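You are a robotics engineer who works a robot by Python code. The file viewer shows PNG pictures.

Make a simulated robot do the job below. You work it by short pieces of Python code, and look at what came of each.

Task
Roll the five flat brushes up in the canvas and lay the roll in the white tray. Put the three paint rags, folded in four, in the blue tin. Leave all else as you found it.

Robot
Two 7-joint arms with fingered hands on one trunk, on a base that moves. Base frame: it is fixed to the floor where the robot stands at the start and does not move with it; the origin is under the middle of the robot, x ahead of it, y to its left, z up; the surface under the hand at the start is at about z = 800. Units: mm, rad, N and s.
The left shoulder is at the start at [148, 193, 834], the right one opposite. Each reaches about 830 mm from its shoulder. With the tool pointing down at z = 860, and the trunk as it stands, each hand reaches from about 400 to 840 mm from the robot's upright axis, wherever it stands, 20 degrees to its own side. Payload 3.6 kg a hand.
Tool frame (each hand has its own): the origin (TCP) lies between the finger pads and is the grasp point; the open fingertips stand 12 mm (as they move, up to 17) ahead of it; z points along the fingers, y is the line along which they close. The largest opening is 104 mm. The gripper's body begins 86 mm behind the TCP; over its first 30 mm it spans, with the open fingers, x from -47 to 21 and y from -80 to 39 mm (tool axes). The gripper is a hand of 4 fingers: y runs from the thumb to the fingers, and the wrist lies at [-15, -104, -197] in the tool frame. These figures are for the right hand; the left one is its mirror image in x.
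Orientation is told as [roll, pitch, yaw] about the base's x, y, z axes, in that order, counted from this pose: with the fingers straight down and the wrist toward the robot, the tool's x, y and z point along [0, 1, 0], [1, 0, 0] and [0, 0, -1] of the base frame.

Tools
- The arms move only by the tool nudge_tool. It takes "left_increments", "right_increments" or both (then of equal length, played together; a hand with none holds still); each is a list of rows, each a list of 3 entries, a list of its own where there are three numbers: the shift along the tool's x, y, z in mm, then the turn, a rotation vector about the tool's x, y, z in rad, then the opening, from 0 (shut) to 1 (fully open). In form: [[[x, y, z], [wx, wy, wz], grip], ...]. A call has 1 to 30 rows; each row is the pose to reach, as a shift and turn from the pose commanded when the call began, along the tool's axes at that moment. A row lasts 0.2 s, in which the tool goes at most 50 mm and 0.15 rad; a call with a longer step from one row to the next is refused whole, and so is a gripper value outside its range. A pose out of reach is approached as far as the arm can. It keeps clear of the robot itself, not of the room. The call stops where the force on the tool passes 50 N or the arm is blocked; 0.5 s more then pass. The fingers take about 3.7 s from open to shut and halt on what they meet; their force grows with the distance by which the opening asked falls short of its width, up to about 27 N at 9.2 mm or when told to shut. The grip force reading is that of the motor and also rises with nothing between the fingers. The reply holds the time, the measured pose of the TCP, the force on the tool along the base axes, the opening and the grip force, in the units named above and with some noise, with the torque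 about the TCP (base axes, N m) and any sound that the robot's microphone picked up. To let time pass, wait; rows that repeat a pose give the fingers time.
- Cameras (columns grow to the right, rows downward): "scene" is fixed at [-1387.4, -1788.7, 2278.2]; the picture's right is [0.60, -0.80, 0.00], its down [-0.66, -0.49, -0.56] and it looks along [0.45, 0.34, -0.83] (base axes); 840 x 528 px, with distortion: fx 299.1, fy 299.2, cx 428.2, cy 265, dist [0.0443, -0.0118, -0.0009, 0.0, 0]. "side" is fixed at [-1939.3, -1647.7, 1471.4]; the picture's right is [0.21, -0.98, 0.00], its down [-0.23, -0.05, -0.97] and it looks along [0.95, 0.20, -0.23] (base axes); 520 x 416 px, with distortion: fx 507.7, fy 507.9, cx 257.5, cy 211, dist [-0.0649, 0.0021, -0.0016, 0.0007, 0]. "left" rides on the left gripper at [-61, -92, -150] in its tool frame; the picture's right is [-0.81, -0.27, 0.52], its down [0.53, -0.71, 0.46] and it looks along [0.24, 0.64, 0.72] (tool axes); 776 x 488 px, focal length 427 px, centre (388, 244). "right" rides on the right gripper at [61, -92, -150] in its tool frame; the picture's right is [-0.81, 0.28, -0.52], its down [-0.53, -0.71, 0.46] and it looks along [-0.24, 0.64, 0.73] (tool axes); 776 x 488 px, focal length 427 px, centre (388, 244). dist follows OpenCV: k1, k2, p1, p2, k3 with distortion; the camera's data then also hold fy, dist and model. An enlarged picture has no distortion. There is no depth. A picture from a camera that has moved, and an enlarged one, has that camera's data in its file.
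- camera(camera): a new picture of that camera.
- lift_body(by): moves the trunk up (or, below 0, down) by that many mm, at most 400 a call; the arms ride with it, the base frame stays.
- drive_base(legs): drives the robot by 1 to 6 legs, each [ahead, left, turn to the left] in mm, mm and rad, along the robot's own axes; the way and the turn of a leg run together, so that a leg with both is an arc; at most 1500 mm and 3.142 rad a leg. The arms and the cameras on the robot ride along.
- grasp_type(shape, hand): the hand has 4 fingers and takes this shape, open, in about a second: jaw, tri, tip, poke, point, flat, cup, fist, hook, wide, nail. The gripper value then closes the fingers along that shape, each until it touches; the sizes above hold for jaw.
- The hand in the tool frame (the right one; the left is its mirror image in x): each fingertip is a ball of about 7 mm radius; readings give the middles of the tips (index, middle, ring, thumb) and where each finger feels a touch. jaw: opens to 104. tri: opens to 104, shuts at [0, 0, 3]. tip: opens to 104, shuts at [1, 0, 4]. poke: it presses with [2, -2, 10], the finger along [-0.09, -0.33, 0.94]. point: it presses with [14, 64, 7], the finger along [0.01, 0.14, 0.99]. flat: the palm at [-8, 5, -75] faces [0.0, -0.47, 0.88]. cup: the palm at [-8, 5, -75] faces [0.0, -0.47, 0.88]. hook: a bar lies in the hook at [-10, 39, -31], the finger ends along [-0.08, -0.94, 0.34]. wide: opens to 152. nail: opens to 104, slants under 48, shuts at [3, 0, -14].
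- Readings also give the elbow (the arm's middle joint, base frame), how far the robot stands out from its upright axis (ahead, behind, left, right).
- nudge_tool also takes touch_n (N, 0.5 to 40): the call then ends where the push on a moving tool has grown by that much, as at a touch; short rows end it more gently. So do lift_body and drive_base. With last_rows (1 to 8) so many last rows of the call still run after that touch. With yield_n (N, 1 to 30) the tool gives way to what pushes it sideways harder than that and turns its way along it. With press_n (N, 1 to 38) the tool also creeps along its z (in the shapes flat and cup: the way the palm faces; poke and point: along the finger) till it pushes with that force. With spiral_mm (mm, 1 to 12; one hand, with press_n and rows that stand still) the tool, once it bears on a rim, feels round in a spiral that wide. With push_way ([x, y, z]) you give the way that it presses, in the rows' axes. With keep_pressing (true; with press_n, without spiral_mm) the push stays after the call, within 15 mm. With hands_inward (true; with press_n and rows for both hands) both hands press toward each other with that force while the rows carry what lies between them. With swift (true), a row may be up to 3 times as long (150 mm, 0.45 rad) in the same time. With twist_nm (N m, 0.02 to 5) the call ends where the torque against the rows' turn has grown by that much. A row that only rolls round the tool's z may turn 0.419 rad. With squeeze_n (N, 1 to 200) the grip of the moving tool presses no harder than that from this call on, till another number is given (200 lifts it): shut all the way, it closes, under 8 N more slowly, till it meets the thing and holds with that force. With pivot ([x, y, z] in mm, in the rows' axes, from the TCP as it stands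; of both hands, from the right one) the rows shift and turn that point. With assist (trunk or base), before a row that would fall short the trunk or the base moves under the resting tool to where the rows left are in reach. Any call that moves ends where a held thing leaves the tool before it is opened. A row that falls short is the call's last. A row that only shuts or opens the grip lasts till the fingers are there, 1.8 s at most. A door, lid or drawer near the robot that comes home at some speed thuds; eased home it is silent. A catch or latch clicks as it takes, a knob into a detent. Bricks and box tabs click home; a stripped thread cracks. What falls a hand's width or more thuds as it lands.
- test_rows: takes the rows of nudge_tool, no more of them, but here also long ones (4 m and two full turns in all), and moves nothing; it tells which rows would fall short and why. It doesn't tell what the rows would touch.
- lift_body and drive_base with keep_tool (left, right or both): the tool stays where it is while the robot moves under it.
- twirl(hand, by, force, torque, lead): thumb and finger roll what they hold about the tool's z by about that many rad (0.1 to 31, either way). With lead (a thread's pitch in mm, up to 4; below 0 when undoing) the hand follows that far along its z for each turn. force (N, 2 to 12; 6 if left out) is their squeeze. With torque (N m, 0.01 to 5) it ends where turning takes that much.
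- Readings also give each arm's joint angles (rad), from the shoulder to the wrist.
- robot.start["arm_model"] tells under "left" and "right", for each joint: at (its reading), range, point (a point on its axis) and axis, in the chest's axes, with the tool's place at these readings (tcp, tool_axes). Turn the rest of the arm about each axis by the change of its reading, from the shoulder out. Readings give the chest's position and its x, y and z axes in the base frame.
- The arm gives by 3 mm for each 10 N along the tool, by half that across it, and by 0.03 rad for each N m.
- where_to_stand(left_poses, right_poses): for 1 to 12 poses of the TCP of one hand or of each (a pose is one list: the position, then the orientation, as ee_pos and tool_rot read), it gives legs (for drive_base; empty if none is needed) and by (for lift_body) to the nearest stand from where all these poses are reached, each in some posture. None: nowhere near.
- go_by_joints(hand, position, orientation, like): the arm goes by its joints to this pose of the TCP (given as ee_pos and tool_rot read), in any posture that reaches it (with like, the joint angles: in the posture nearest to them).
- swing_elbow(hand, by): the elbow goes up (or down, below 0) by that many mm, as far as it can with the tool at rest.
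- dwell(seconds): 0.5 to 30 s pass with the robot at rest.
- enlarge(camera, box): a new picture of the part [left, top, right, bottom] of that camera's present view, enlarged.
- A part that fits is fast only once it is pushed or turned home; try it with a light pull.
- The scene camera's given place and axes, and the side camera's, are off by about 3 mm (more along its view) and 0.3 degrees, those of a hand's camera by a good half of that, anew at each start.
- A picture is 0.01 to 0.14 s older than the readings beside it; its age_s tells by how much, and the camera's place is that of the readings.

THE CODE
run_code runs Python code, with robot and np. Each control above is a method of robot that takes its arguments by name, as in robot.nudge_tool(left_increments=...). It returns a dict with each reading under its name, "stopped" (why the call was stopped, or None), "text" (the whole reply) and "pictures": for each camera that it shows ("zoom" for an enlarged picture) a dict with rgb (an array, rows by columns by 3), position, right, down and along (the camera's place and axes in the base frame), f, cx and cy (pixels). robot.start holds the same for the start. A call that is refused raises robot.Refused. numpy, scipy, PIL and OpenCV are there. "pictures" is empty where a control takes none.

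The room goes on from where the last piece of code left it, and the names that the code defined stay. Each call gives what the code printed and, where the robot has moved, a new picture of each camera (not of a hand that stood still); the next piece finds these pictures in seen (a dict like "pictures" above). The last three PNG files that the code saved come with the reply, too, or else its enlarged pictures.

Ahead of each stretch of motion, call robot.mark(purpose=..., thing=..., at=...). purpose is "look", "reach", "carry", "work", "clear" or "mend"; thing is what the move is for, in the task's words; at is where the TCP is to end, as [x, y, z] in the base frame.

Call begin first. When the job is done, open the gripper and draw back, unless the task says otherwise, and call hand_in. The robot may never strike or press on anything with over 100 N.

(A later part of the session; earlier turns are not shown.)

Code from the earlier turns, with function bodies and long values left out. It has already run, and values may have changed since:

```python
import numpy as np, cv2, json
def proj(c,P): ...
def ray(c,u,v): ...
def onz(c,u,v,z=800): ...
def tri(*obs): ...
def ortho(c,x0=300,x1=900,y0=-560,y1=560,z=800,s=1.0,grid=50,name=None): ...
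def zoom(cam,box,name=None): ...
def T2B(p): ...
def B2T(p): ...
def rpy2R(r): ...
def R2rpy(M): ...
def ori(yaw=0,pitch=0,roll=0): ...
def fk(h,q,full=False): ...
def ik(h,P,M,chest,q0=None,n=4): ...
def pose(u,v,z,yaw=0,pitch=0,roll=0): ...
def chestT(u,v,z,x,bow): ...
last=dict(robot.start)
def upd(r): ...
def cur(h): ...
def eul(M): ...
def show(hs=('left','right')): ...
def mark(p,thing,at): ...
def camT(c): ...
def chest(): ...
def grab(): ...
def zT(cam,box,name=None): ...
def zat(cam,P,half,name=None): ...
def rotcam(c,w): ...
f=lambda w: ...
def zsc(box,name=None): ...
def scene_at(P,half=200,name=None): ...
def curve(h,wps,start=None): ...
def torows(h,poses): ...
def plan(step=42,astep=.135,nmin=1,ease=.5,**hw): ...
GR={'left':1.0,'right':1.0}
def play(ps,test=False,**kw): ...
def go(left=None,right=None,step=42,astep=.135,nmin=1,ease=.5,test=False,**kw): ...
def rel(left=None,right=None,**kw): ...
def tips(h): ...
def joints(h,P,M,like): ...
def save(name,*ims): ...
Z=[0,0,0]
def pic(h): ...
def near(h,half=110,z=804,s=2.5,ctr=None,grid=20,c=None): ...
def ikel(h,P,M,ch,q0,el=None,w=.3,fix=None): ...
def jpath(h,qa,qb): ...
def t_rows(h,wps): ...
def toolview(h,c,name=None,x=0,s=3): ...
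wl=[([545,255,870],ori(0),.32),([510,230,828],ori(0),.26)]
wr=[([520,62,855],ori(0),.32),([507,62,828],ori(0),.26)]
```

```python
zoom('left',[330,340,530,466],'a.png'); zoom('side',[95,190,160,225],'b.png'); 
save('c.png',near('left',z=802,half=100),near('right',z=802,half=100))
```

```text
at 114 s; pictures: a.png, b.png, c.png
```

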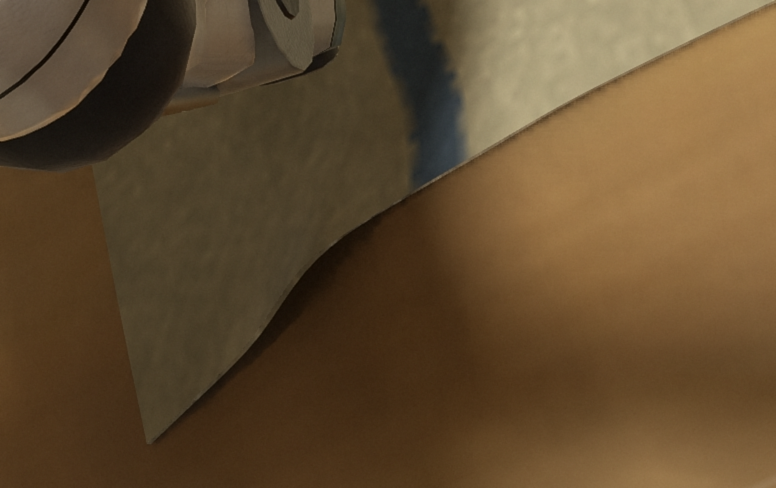

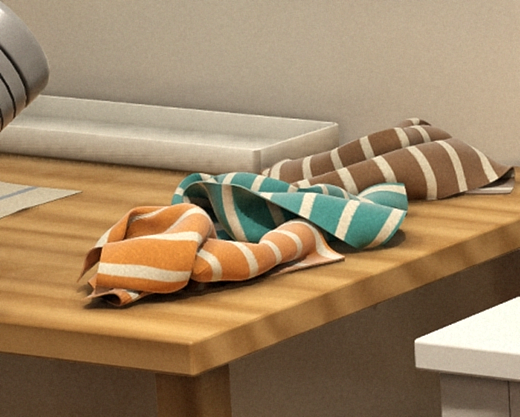

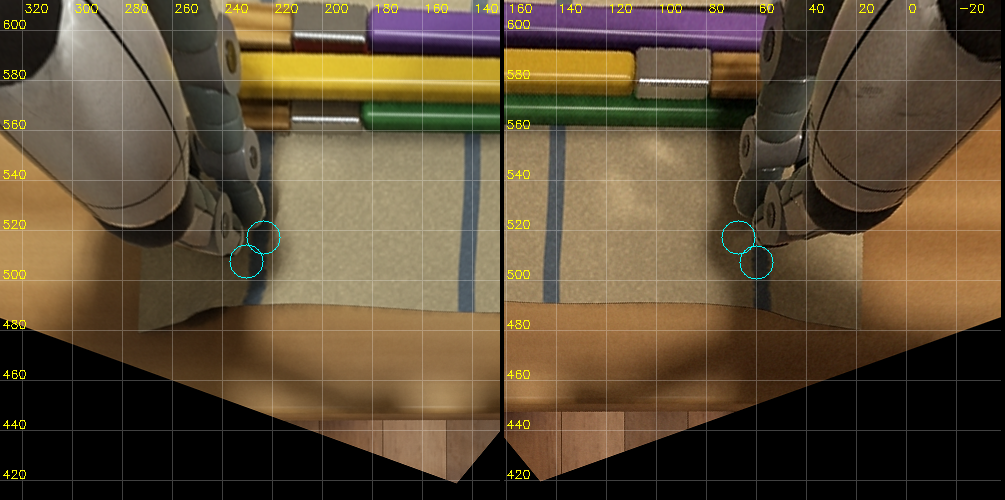

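```python
mark('mend','canvas',[512,146,812])
go([([505,228,842],ori(0,1.5))],[([505,66,842],ori(0,1.5))],step=12)
upd(robot.grasp_type(shape='tip',hand='left')); upd(robot.grasp_type(shape='tip',hand='right')); GR.update(left=1.,right=1.)
go([([510,228,838],ori(0,1.5),.31),([513,228,822],ori(0,1.5),.3)],[([510,66,838],ori(0,1.5),.31),([514,66,822],ori(0,1.5),.3)],nmin=14); show()
print(tips('left'),tips('right'))
go([([513,228,813.5],ori(0,1.5))],[([514,66,813.5],ori(0,1.5))],step=6)
rel([(Z,.3)]*4,[(Z,.3)]*4,press_n=5); show()
print(tips('left')[[0,3]],tips('right')[[0,3]])
```

```text
left P [513.4 227.4 821.9] ypr [-0.   1.6 -0.1] F [-0.  -0.3  0.5] w 31.4 ff 0.1 elb [ 308.3  483.9 1142. ] q [1.08, 1.18, -1.58, 2.27, 0.13, -1.09, 1.52]
right P [513.6  66.  821.9] ypr [0.1 1.8 0.2] F [-0.1 -0.1  0. ] w 30.5 ff 0.0 elb [ 365.5 -232.3  982. ] q [0.84, 0.26, -1.34, 1.97, -0.05, -1.68, 1.34]
left joints allow a turn about the tool's z of: [0.698, -0.698] | right joints allow a turn about the tool's z of: [0.873, -4.538]
[[535.5 227.3 816.9]
 [510.7 235.8 869.4]
 [507.8 252.7 877.4]
 [489.9 227.4 819.7]] [[535.3  66.4 817.5]
 [511.5  56.8 868.7]
 [508.3  40.6 876.8]
 [490.1  66.1 819.7]]
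left P [513.2 228.2 812.3] ypr [-0.   1.3 -0.1] F [-0.4  0.4  6. ] w 33.7 ff 0.0 elb [ 308.7  482.1 1137. ] q [1.06, 1.17, -1.59, 2.24, 0.09, -1.07, 1.53]
right P [514.8  65.9 812.3] ypr [-0.1  1.  -0. ] F [ 0.1 -0.9  5.9] w 31.5 ff 0.0 elb [ 366.5 -232.1  982. ] q [0.85, 0.26, -1.37, 1.94, -0.07, -1.66, 1.37]
left_mean force: [-0.07, 0.18, 4.55] | left_touch: [[-3.7, 23.8, 12.5], -, -, -] | right_mean force: [-0.04, -0.73, 4.56] | right_touch: [[3.0, 23.1, 12.1], -, -, -] | left joints allow a turn about the tool's z of: [0.873, -0.698] | right joints allow a turn about the tool's z of: [0.698, -4.538]
[[535.3 228.4 809.2]
 [489.8 228.2 809.9]] [[536.6  66.2 808.2]
 [491.4  66.1 809.7]]
at 122 s; pictures: scene, right, left, side
```

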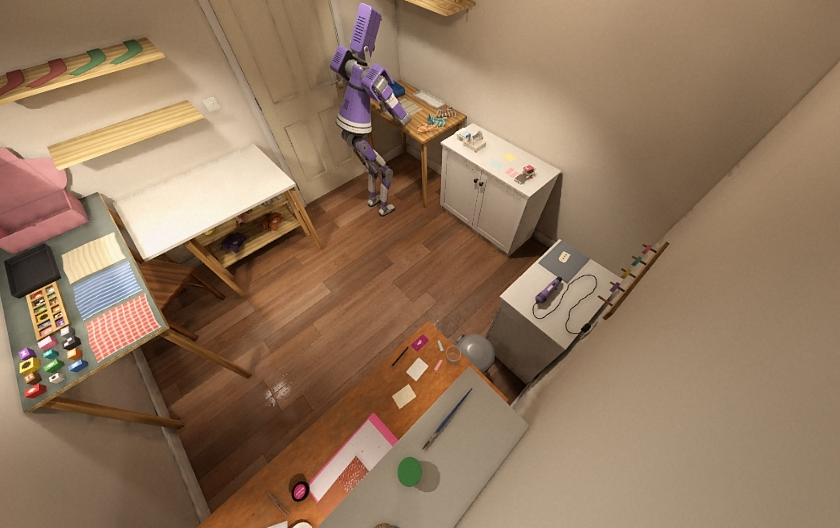

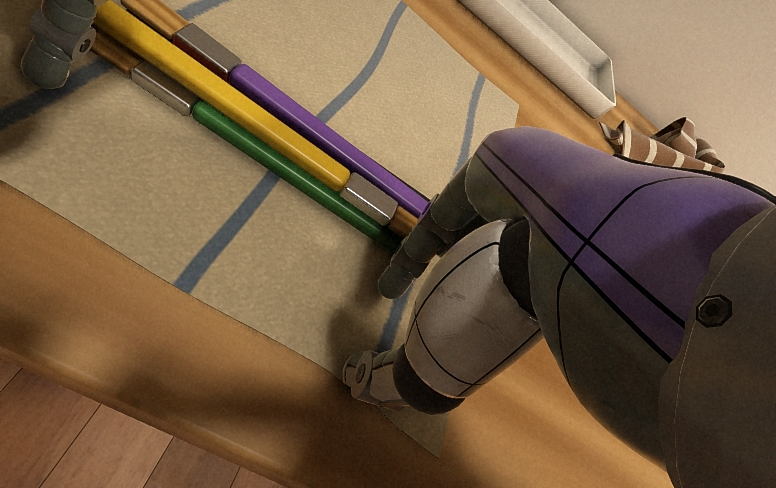

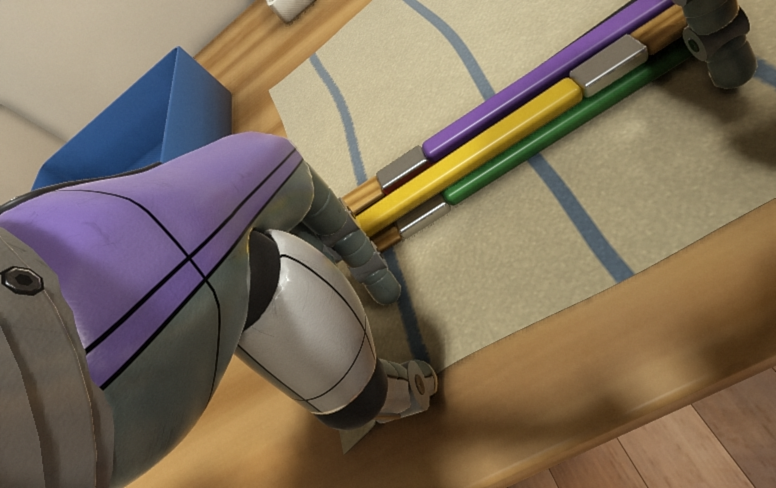

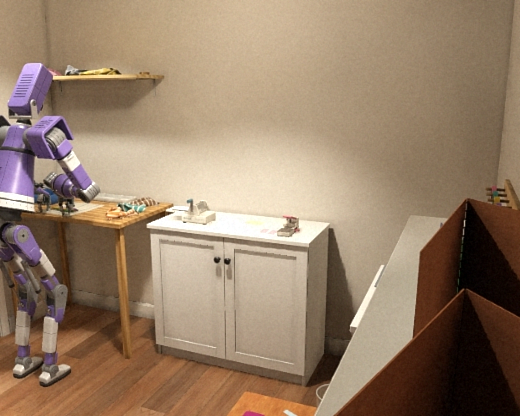

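```python
def relrot(h,dp=0,shift=(0,0,0),g=None):
    M=cur(h)[1]
    return [[float(x) for x in M.T@np.array(shift,float)],[float(x) for x in M.T@np.array([0,np.radians(dp),0])],float(GR[h] if g is None else g)]
upd(robot.nudge_tool(left_increments=[relrot('left',-1.5)]*4,right_increments=[relrot('right',-1.5)]*4,press_n=7)); show()
print(tips('left')[[0,3]],tips('right')[[0,3]])
```

```text
left P [512.9 227.7 812. ] ypr [-0.  -0.3  0.1] F [-1.4 -0.3  5.1] w 32.8 ff 0.2 elb [ 306.5  482.7 1135. ] q [1.04, 1.17, -1.59, 2.25, 0.04, -1.08, 1.56]
right P [514.1  66.2 812. ] ypr [ 0.1 -0.2  0.1] F [-0.2  0.3  8.1] w 31.2 ff 0.1 elb [ 364.7 -233.5  981. ] q [0.84, 0.27, -1.38, 1.94, -0.1, -1.65, 1.38]
left_mean force: [-1.43, 0.53, 5.67] | left_touch: [[-2.7, 24.4, 11.5], -, -, -] | right_mean force: [-0.29, 0.05, 7.05] | right_touch: [[2.7, 24.3, 11.7], -, -, [3.7, -27.0, 11.9]] | left joints allow a turn about the tool's z of: [0.873, -0.698] | right joints allow a turn about the tool's z of: [0.698, -4.538]
[[534.2 227.8 808.2]
 [489.5 227.7 809. ]] [[537.2  66.9 807.8]
 [490.7  66.3 808.9]]
at 123 s; pictures: scene, side
```

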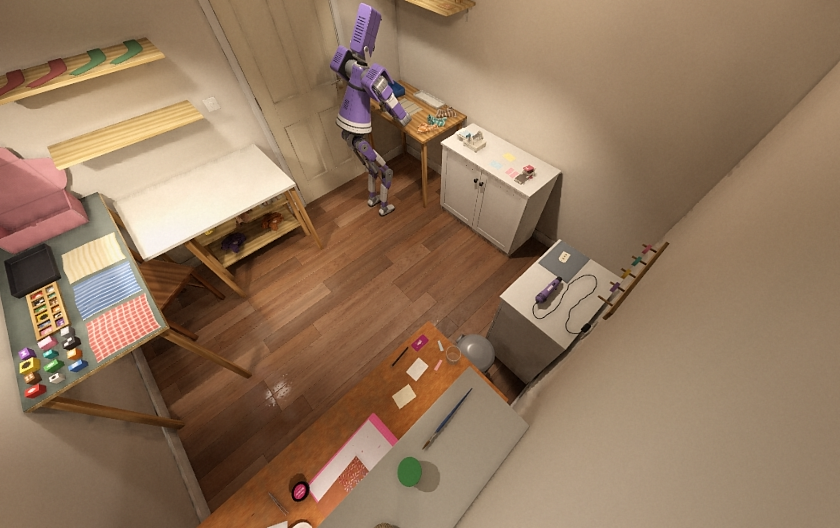

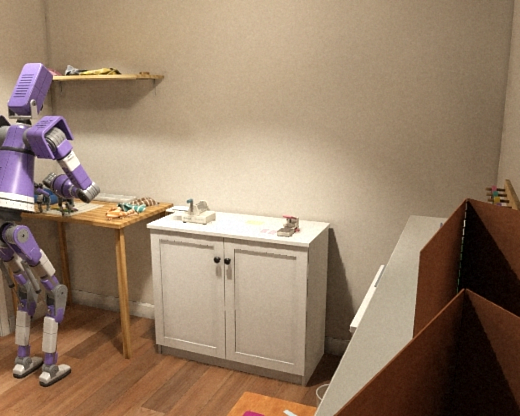

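```python
mark('work','canvas',[515,146,830])
upd(robot.nudge_tool(left_increments=[relrot('left',-1.0)]*2+[relrot('left',-1.0,g=0)]*2,right_increments=[relrot('right',-.3)]*2+[relrot('right',-.3,g=0)]*2,press_n=6,squeeze_n=15)); GR.update(left=0,right=0); show()
print(tips('left')[[0,3]],tips('right')[[0,3]])
zat('left',cur('left')[0]+[0,-20,0],55,'a.png'); zat('right',cur('right')[0]+[0,20,0],55,'b.png'); zat('side',[540,146,815],100,'c.png'); None
```

```text
left P [513.2 228.1 810.5] ypr [-0.1 -1.   0. ] F [ 0.5 -0.6  5.5] w 10.5 ff 14.7 elb [ 304.6  482.3 1134. ] q [1.03, 1.17, -1.59, 2.24, 0.01, -1.07, 1.57]
right P [514.3  66.7 812.7] ypr [0.1 0.  0. ] F [-0.5  1.   3.9] w 0.0 ff 15.6 elb [ 364.5 -232.5  981. ] q [0.84, 0.27, -1.38, 1.94, -0.09, -1.66, 1.37]
left_mean force: [0.12, 0.0, 5.44] | left_touch: [[-4.2, 8.9, 11.8], -, -, [-3.9, -10.1, 10.4]] | right_mean force: [0.05, 0.44, 5.95] | left joints allow a turn about the tool's z of: [0.873, -0.698] | right joints allow a turn about the tool's z of: [0.873, -4.538]
[[520.2 226.4 809.2]
 [506.3 226.9 809.6]] [[516.   69.4 808.9]
 [508.3  64.8 808.7]]
at 126 s; pictures: scene, right, left, side, a.png, b.png, c.png
```

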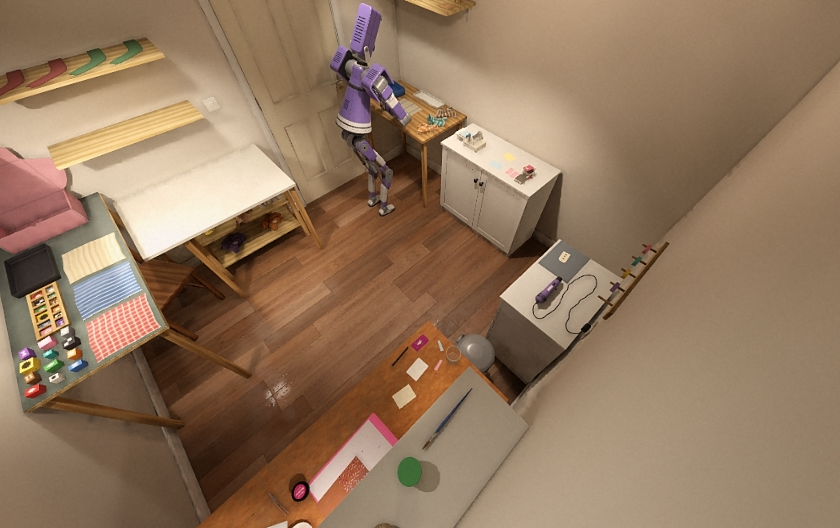

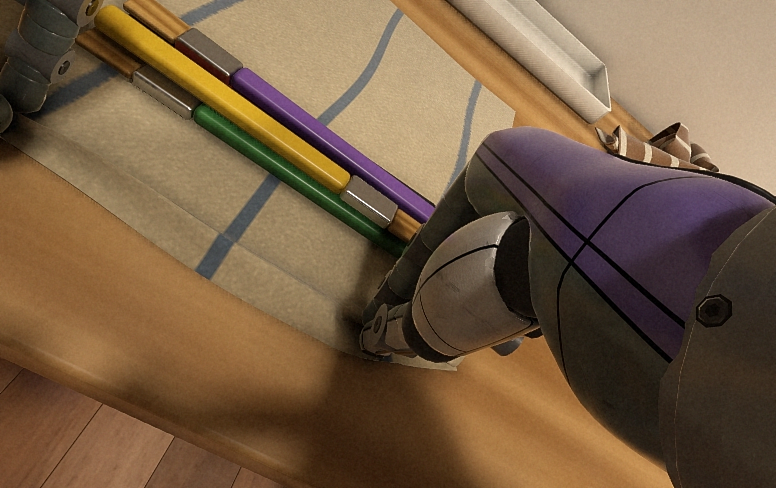

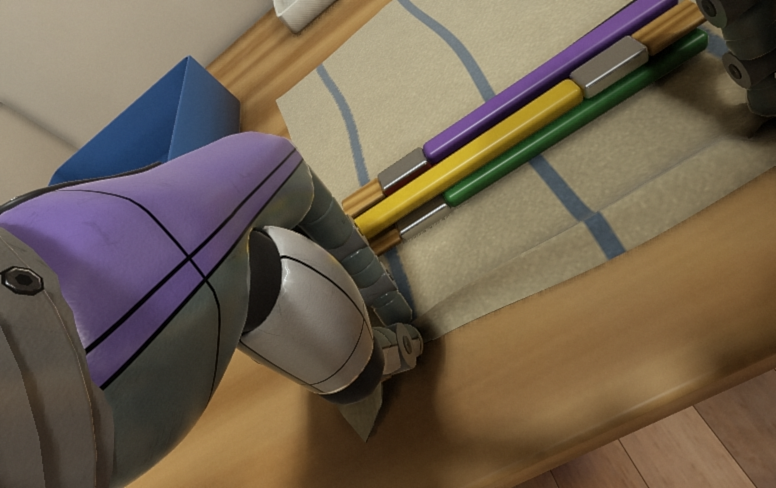

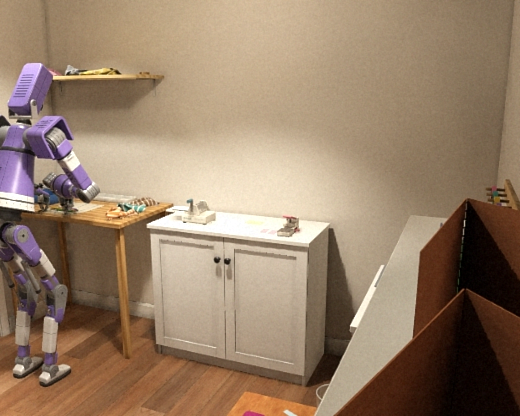

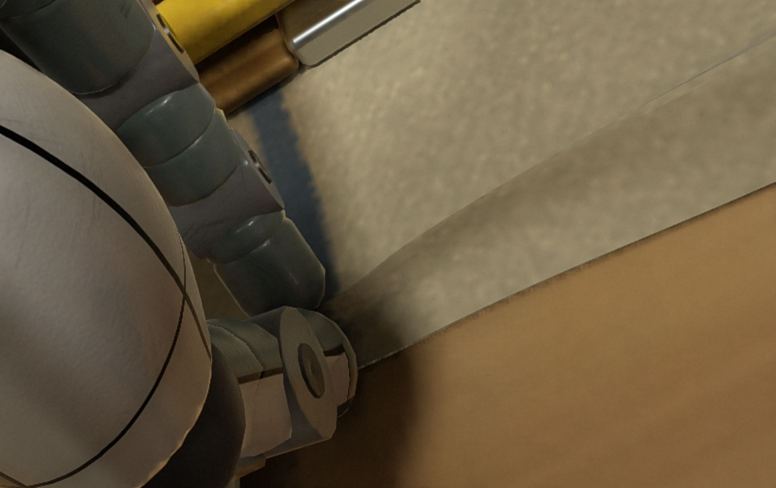

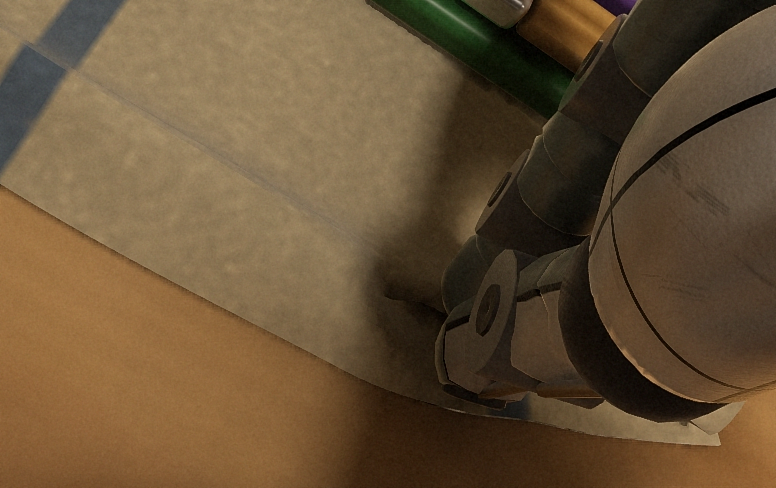

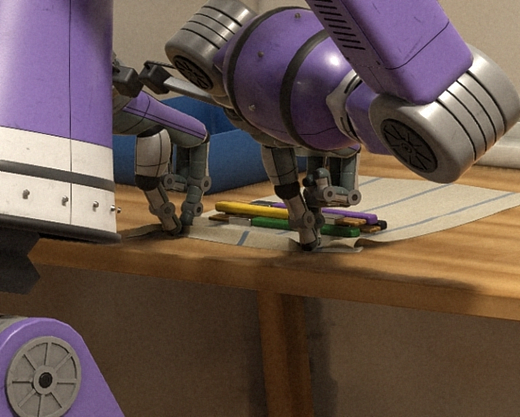

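```python
rel([([0,0,1],0),([0,0,1.5],0),([0,0,2],0),([1,0,6],0),([4,0,13],0),([8,0,20],0)],[([0,0,0],0),([0,0,0],0),([0,0,.5],0),([1,0,5],0),([4,0,12],0),([8,0,18],0)],squeeze_n=25); show()
print(tips('left')[[0,3]],tips('right')[[0,3]])
zat('side',[540,146,815],100,'c.png'); None
```

```text
left P [520.5 228.2 827.8] ypr [ 0.  -0.8  0.1] F [ 0.1 -0.3  0.3] w 4.2 ff 25.5 elb [ 306.2  484.7 1141. ] q [1.07, 1.19, -1.56, 2.28, 0.08, -1.09, 1.53]
right P [522.1  65.8 829.3] ypr [ 0.1 -0.1 -0.1] F [-0.2  0.1 -0.1] w 0.0 ff 7.6 elb [ 371.4 -231.2  984. ] q [0.86, 0.26, -1.35, 1.97, -0.07, -1.69, 1.34]
left joints allow a turn about the tool's z of: [0.873, -0.698] | right joints allow a turn about the tool's z of: [0.873, -4.538]
[[526.8 225.6 825.1]
 [513.3 227.3 825.7]] [[515.5  70.5 829.2]
 [525.   59.3 829.3]]
at 128 s; pictures: scene, right, left, side, c.png
```

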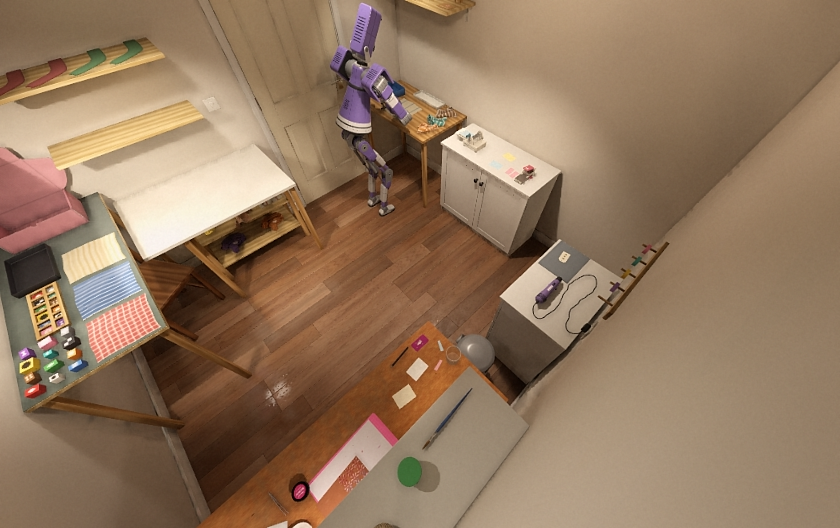

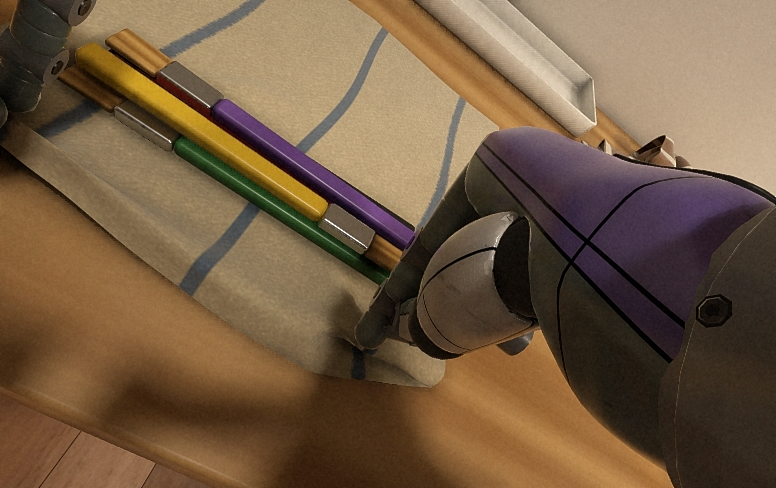

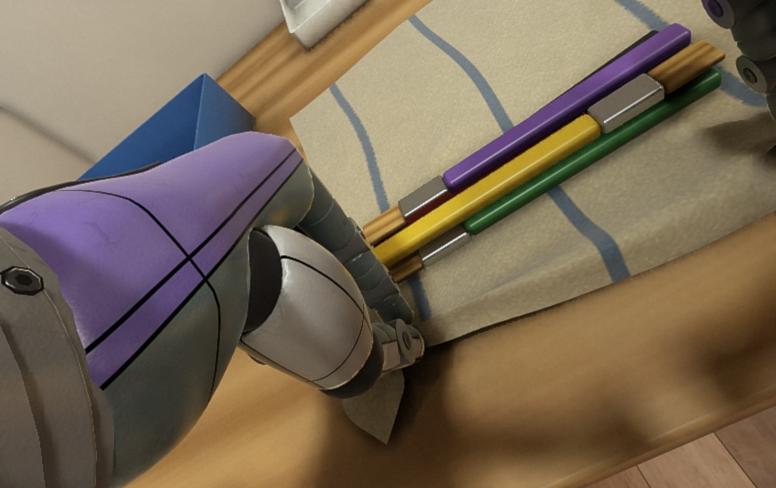

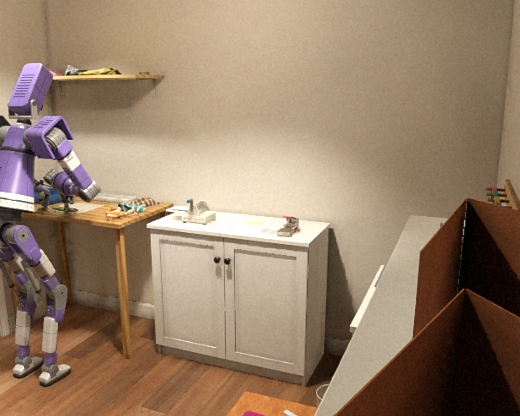

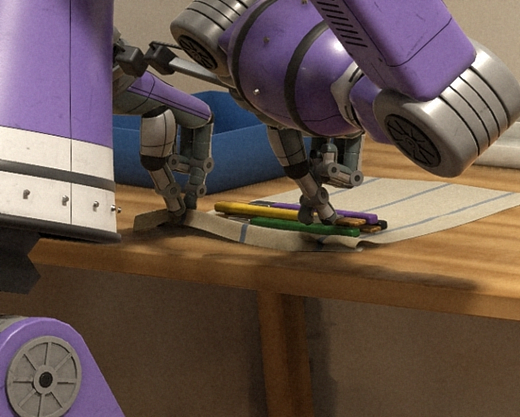

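```python
mark('mend','canvas',[508,75,812])
rel([(Z,0)]*3,[([-4,0,2],.3),([-8,0,3],.3),([-10,0,3],.3)],squeeze_n=13); show()
print(tips('left')[[0,3]],tips('right')[[0,3]])
zat('right',[510,75,805],70,'a.png'); save('b.png',near('right',z=803,half=100,ctr=[520,100])); zat('side',[540,146,815],100,'c.png'); None
```

```text
left P [520.5 228.3 827.8] ypr [-0.  -0.9  0.1] F [-0.2 -0.4  0.4] w 0.8 ff 13.0 elb [ 306.2  484.7 1141. ] q [1.07, 1.19, -1.56, 2.28, 0.08, -1.09, 1.53]
right P [512.4  66.1 832. ] ypr [-0.  -0.1 -0.1] F [0.5 0.2 0. ] w 32.1 ff 0.1 elb [ 367.3 -231.   982. ] q [0.85, 0.26, -1.36, 2.0, -0.08, -1.72, 1.35]
left joints allow a turn about the tool's z of: [0.873, -0.698] | right joints allow a turn about the tool's z of: [0.698, -4.538]
[[526.6 227.2 824.1]
 [512.6 228.6 824.6]] [[534.9  66.9 827.1]
 [487.2  65.1 830.1]]
at 129 s; pictures: scene, right, left, side, a.png, b.png, c.png
```

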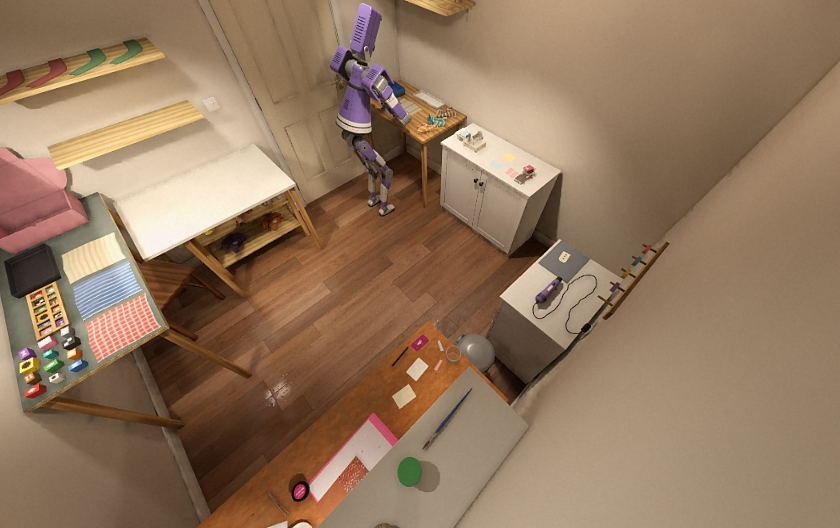

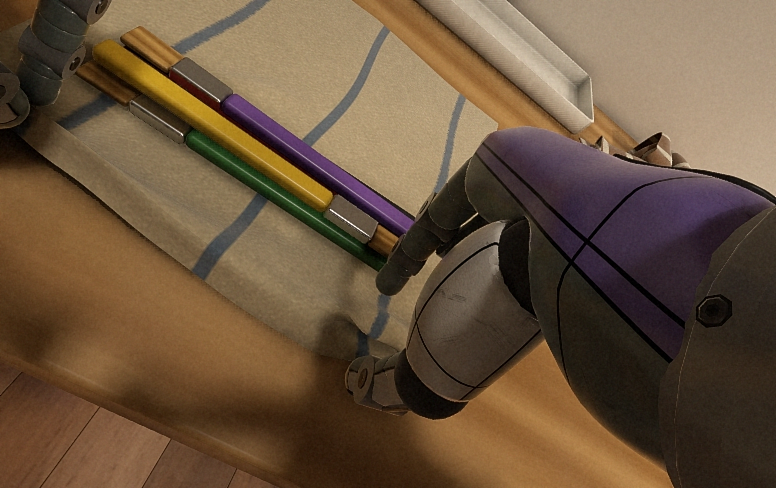

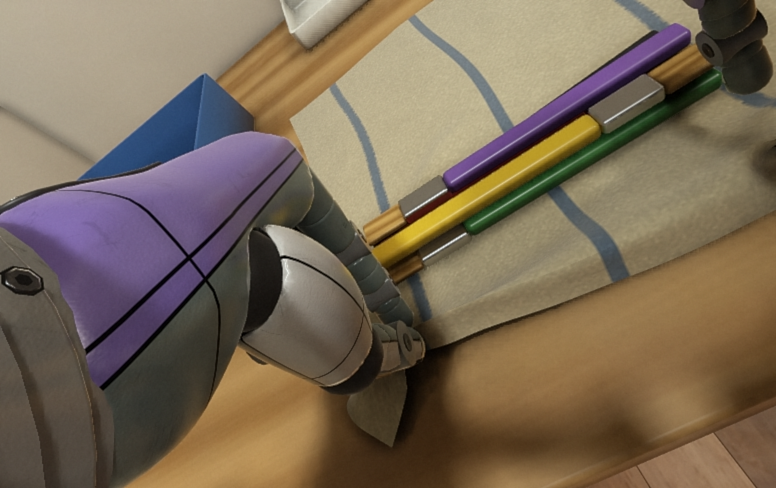

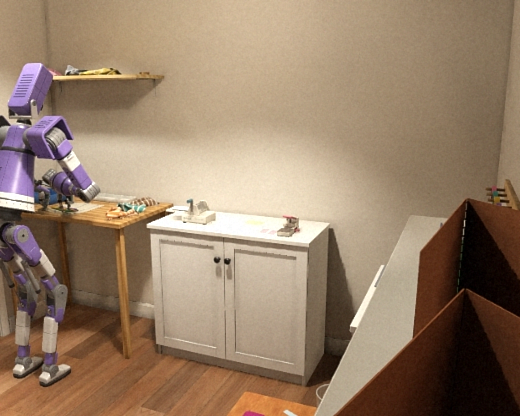

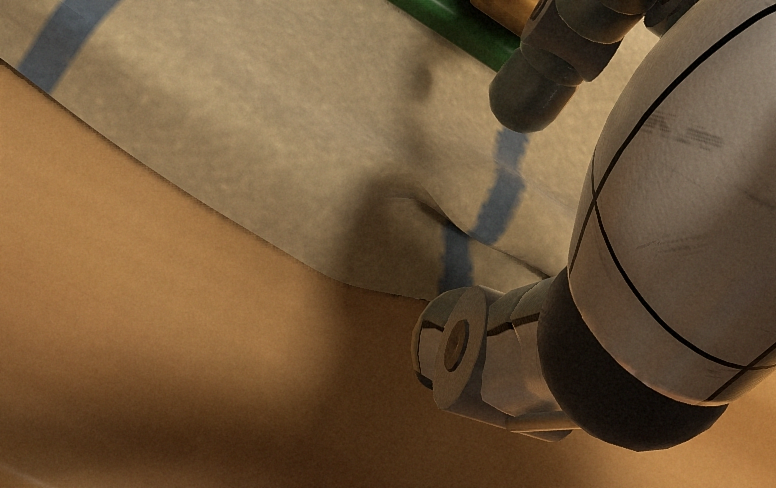

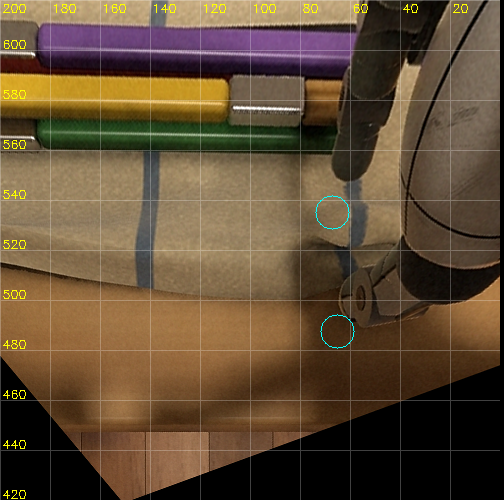

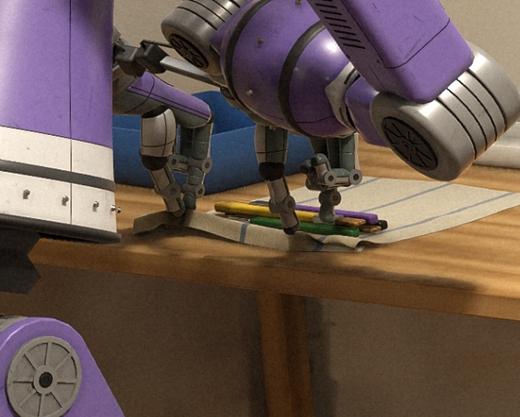

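```python
go(right=[([513,77,822],ori(0,-1,7)),([513,78,813],ori(0,-1,7))],step=7)
rel(right=[(Z,.3)]*2,press_n=3)
show(['right'])
rel(right=[(Z,0)]*2,press_n=3,squeeze_n=10); show(['right']); print(tips('right')[[0,3]])
P=cur('right')[0]
rel(right=[([0,0,1],0),([0,0,2],0),([1,0,5],0),([4,0,10],0),([7,0,16],0)]); show(); print(tips('right')[[0,3]])
zat('side',[540,146,815],100,'c.png'); None
```

```text
STOP: stopped in row 1 (left hand): the held thing left the tool; the commanded pose is now the measured one
STOPPED stopped in row 1 (left hand): the held thing left the tool; the commanded pose is now the measured one
right P [512.6  77.1 812.8] ypr [-0.  -1.4  6.9] F [ 0.3 -0.   0.2] w 34.0 ff 0.0 elb [ 353.5 -244.7  978. ] q [0.81, 0.3, -1.36, 1.97, -0.13, -1.54, 1.44]
right joints allow a turn about the tool's z of: [0.698, -1.745] | stopped in row 1 (left hand): the held thing left the tool; the commanded pose is now the measured one
right P [512.7  78.  812.4] ypr [-0.  -1.4  6.9] F [-0.6 -0.2  2.9] w 0.0 ff 9.8 elb [ 353.5 -244.7  977. ] q [0.8, 0.3, -1.36, 1.97, -0.13, -1.54, 1.43]
left_mean force: [-0.35, -0.14, 0.3] | right_mean force: [-0.52, -0.26, 3.35] | right joints allow a turn about the tool's z of: [0.698, -1.745]
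[[517.   80.9 809.5]
 [508.1  77.5 808.7]]
left P [520.5 228.3 827.8] ypr [-0.  -0.9  0.1] F [-0.2 -0.3  0.2] w 0.0 ff 2.9 elb [ 306.2  484.6 1142. ] q [1.06, 1.19, -1.56, 2.28, 0.08, -1.09, 1.53]
right P [519.4  77.4 827.3] ypr [-0.  -1.4  6.9] F [ 0.3 -0.  -0.1] w 0.0 ff 2.8 elb [ 358.4 -243.8  980. ] q [0.82, 0.3, -1.34, 2.0, -0.1, -1.57, 1.41]
right joints allow a turn about the tool's z of: [0.873, -1.571]
[[523.7  80.4 824.4]
 [514.8  77.  823.6]]
at 138 s; pictures: scene, right, side, c.png
```

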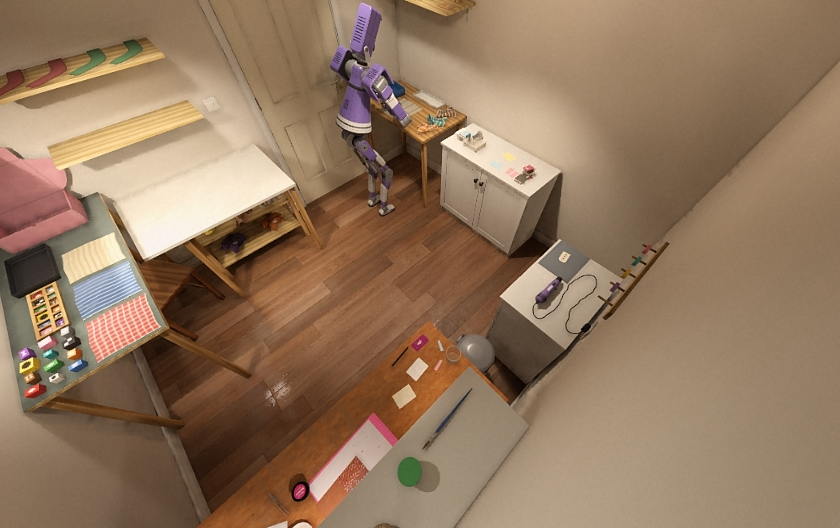

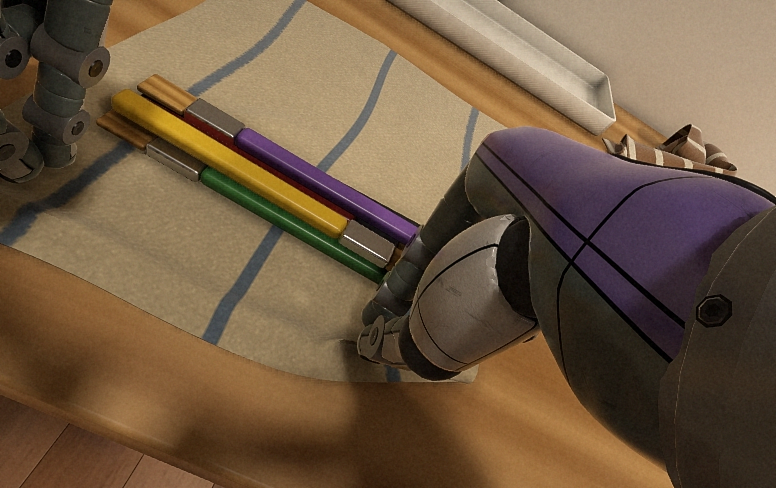

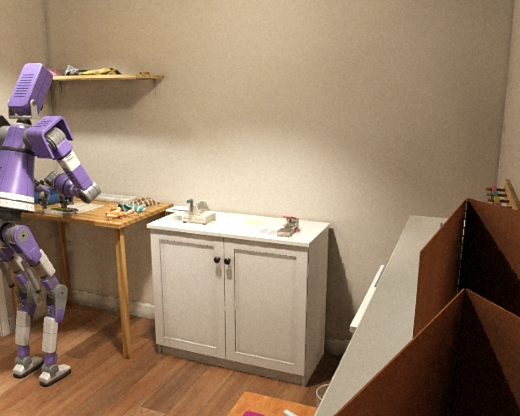

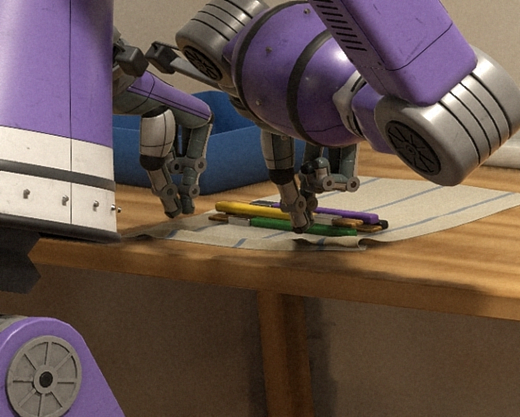

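```python
mark('mend','canvas',[410,150,828])
upd(robot.drive_base(legs=[[-110,0,0]])); ch=chest(); print(ch[0])
upd(robot.grasp_type(shape='flat',hand='left')); upd(robot.grasp_type(shape='flat',hand='right')); GR.update(left=1.,right=1.)
show(); print(last['left_fingertips'],last['right_fingertips']); print(tips('left'),tips('right'))
save('a.png',near('left',z=803,half=130,ctr=[520,170],s=2.2),near('right',z=803,half=130,ctr=[520,120],s=2.2)); zat('side',[480,146,830],130,'c.png'); None
```

```text
[  83.8   13.4 1256.2]
left P [410.5 229.  827.7] ypr [ 0.1 -0.9  0.1] F [-0.3 -0.2  0.3] w 0.0 ff 0.1 elb [ 195.5  484.8 1142. ] q [1.06, 1.19, -1.56, 2.28, 0.08, -1.09, 1.53]
right P [409.9  78.2 827.5] ypr [ 0.1 -1.4  6.9] F [ 0.3 -0.4  0. ] w 0.0 ff 0.0 elb [ 249.6 -243.2  980. ] q [0.82, 0.3, -1.33, 2.0, -0.1, -1.57, 1.41]
[[-11.5, 96.7, -24.9], [10.9, 106.0, -18.5], [32.9, 97.4, -24.4], [-40.8, 57.3, -46.1]] [[12.3, 93.0, -21.1], [-10.9, 99.5, -12.4], [-32.3, 88.3, -15.3], [43.8, 51.7, -46.3]]
[[506.8 217.6 854.1]
 [516.2 240.1 847.9]
 [507.5 262.  853.7]
 [467.2 188.2 874.6]] [[502.3  88.  852.1]
 [509.2  66.  840.9]
 [498.   44.4 840.9]
 [460.3 116.2 879.9]]
at 142 s; pictures: scene, right, left, side, a.png, c.png
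```

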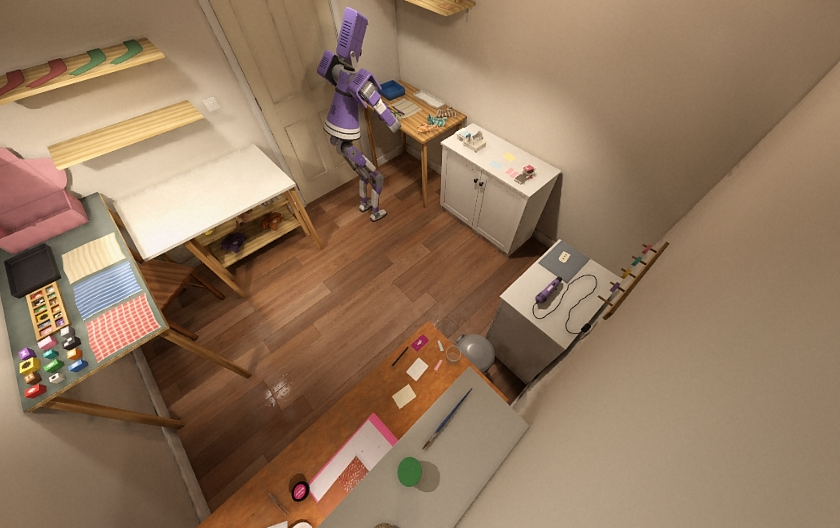

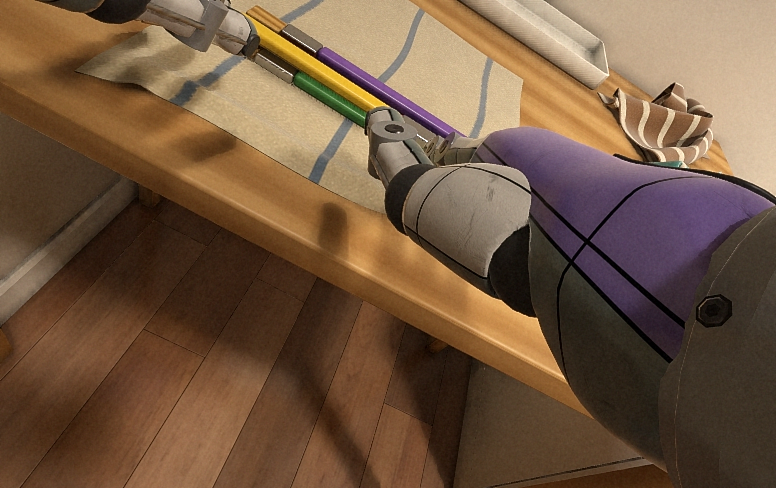

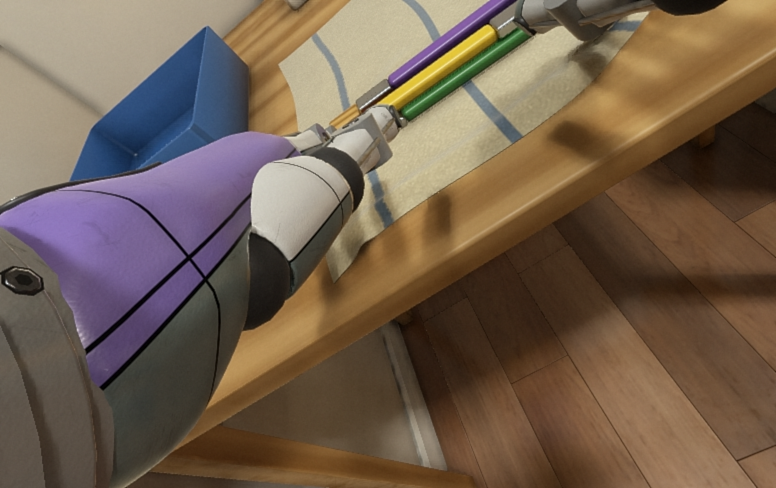

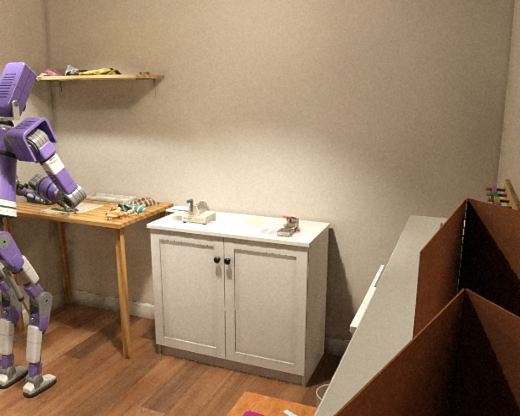

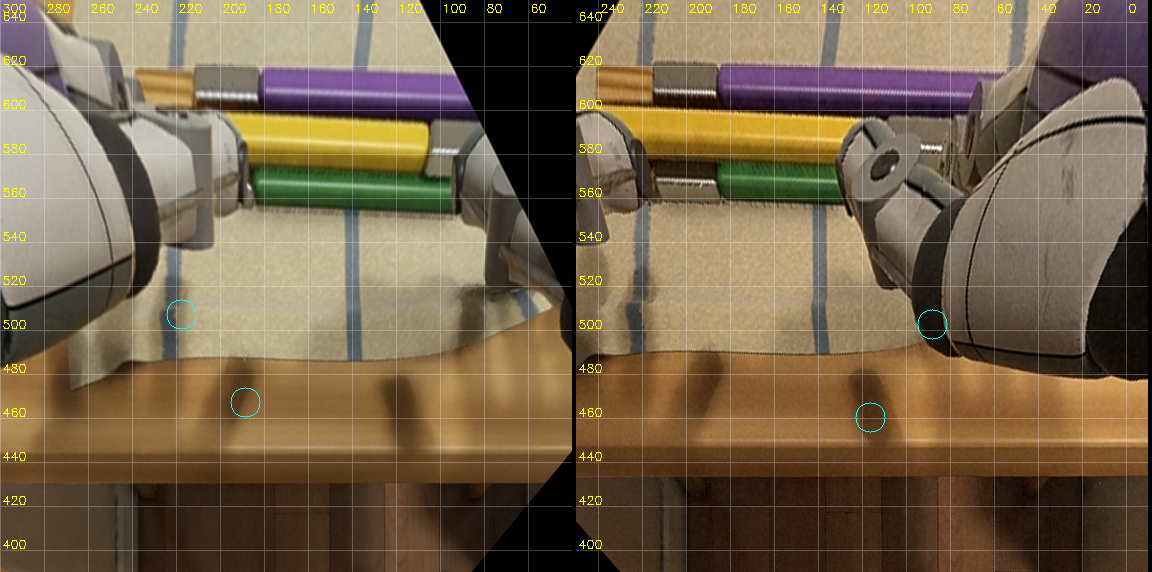

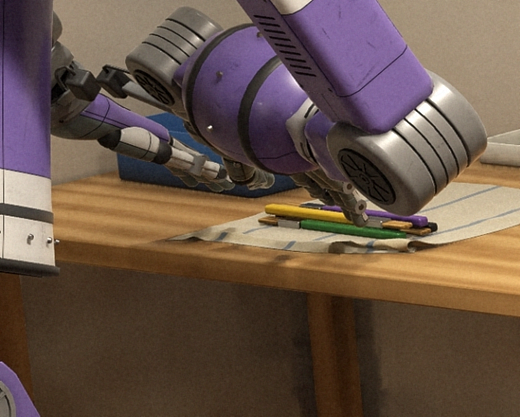

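```python
zoom('side',[45,195,110,225],'a.png'); zoom('left',[520,0,720,126],'b.png'); scene_at([510,80,805],60,'c.png'); None
```

```text
at 142 s; pictures: a.png, b.png, c.png
```

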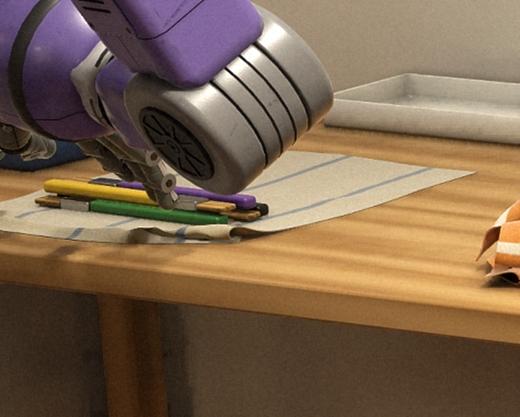

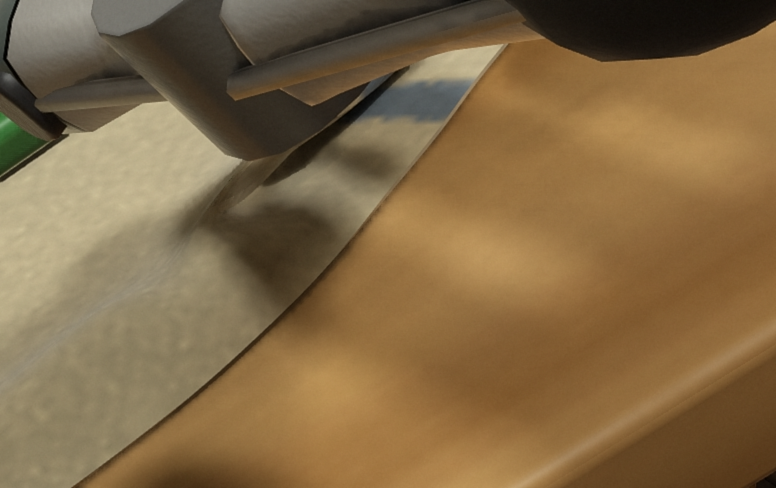

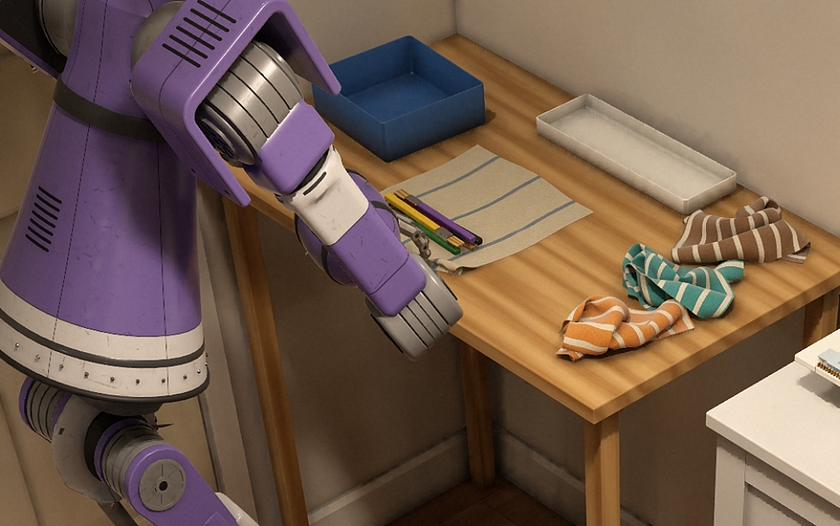

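```python
def off(h,i): return np.array(last[h+'_fingertips'][i],float)
OF={'left':np.array([11,106,-18.5]),'right':np.array([-11,106,-18.5])}
def tp(h,T,M): return (np.array(T,float)-M@OF[h],M)
ML,MR=ori(0,0,-3),ori(0,0,3)
mark('work','canvas',tp('right',[455,60,809],MR)[0])
go([tp('left',[500,236,830],ML),tp('left',[497,236,811],ML)],[tp('right',[508,62,830],MR),tp('right',[507,62,811],MR)],step=15)
show(); print(tips('left'),tips('right'))
rel([(Z,1)]*2,[(Z,1)]*2,press_n=3,push_way=[0,0,1]); show(); print(tips('left')[1],tips('right')[1])
```

```text
left P [391.  223.8 792.9] ypr [ 0.2  0.2 -3.1] F [-0.  -0.5 -0.1] w 0.0 ff 0.0 elb [ 187.7  482.4 1129. ] q [0.97, 1.17, -1.58, 2.21, -0.03, -0.99, 1.62]
right P [400.9  73.7 793.1] ypr [0.2 0.  3.2] F [ 0.1 -0.1  0.1] w 0.0 ff 0.0 elb [ 241.3 -236.6  974. ] q [0.79, 0.28, -1.37, 1.9, -0.13, -1.55, 1.4]
left joints allow a turn about the tool's z of: [1.047, -0.698] | right joints allow a turn about the tool's z of: [1.047, -1.571]
[[487.7 213.5 817.5]
 [497.1 236.1 810.5]
 [488.4 258.4 815.2]
 [448.6 185.8 841. ]] [[494.   82.8 814.9]
 [507.   61.8 812. ]
 [498.8  39.9 815.3]
 [457.5 111.4 841.8]]
left P [390.8 224.1 790.8] ypr [ 0.2  0.1 -3.1] F [-0.1 -0.3  0.1] w 0.0 ff 0.0 elb [ 186.7  482.2 1128. ] q [0.96, 1.17, -1.58, 2.2, -0.04, -0.99, 1.62]
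right P [400.2  74.2 790.4] ypr [0.2 0.  3.2] F [ 0.2 -0.3  0.1] w 0.0 ff 0.0 elb [ 240.1 -235.8  974. ] q [0.79, 0.27, -1.37, 1.9, -0.14, -1.54, 1.41]
left_mean force: [-0.11, -0.26, 0.15] | right_mean force: [0.14, -0.17, 0.03] | left joints allow a turn about the tool's z of: [1.047, -0.698] | right joints allow a turn about the tool's z of: [1.047, -1.571]
[496.8 236.4 808.5] [506.3  62.4 809.3]
at 144 s; pictures: scene, right, left, side
```

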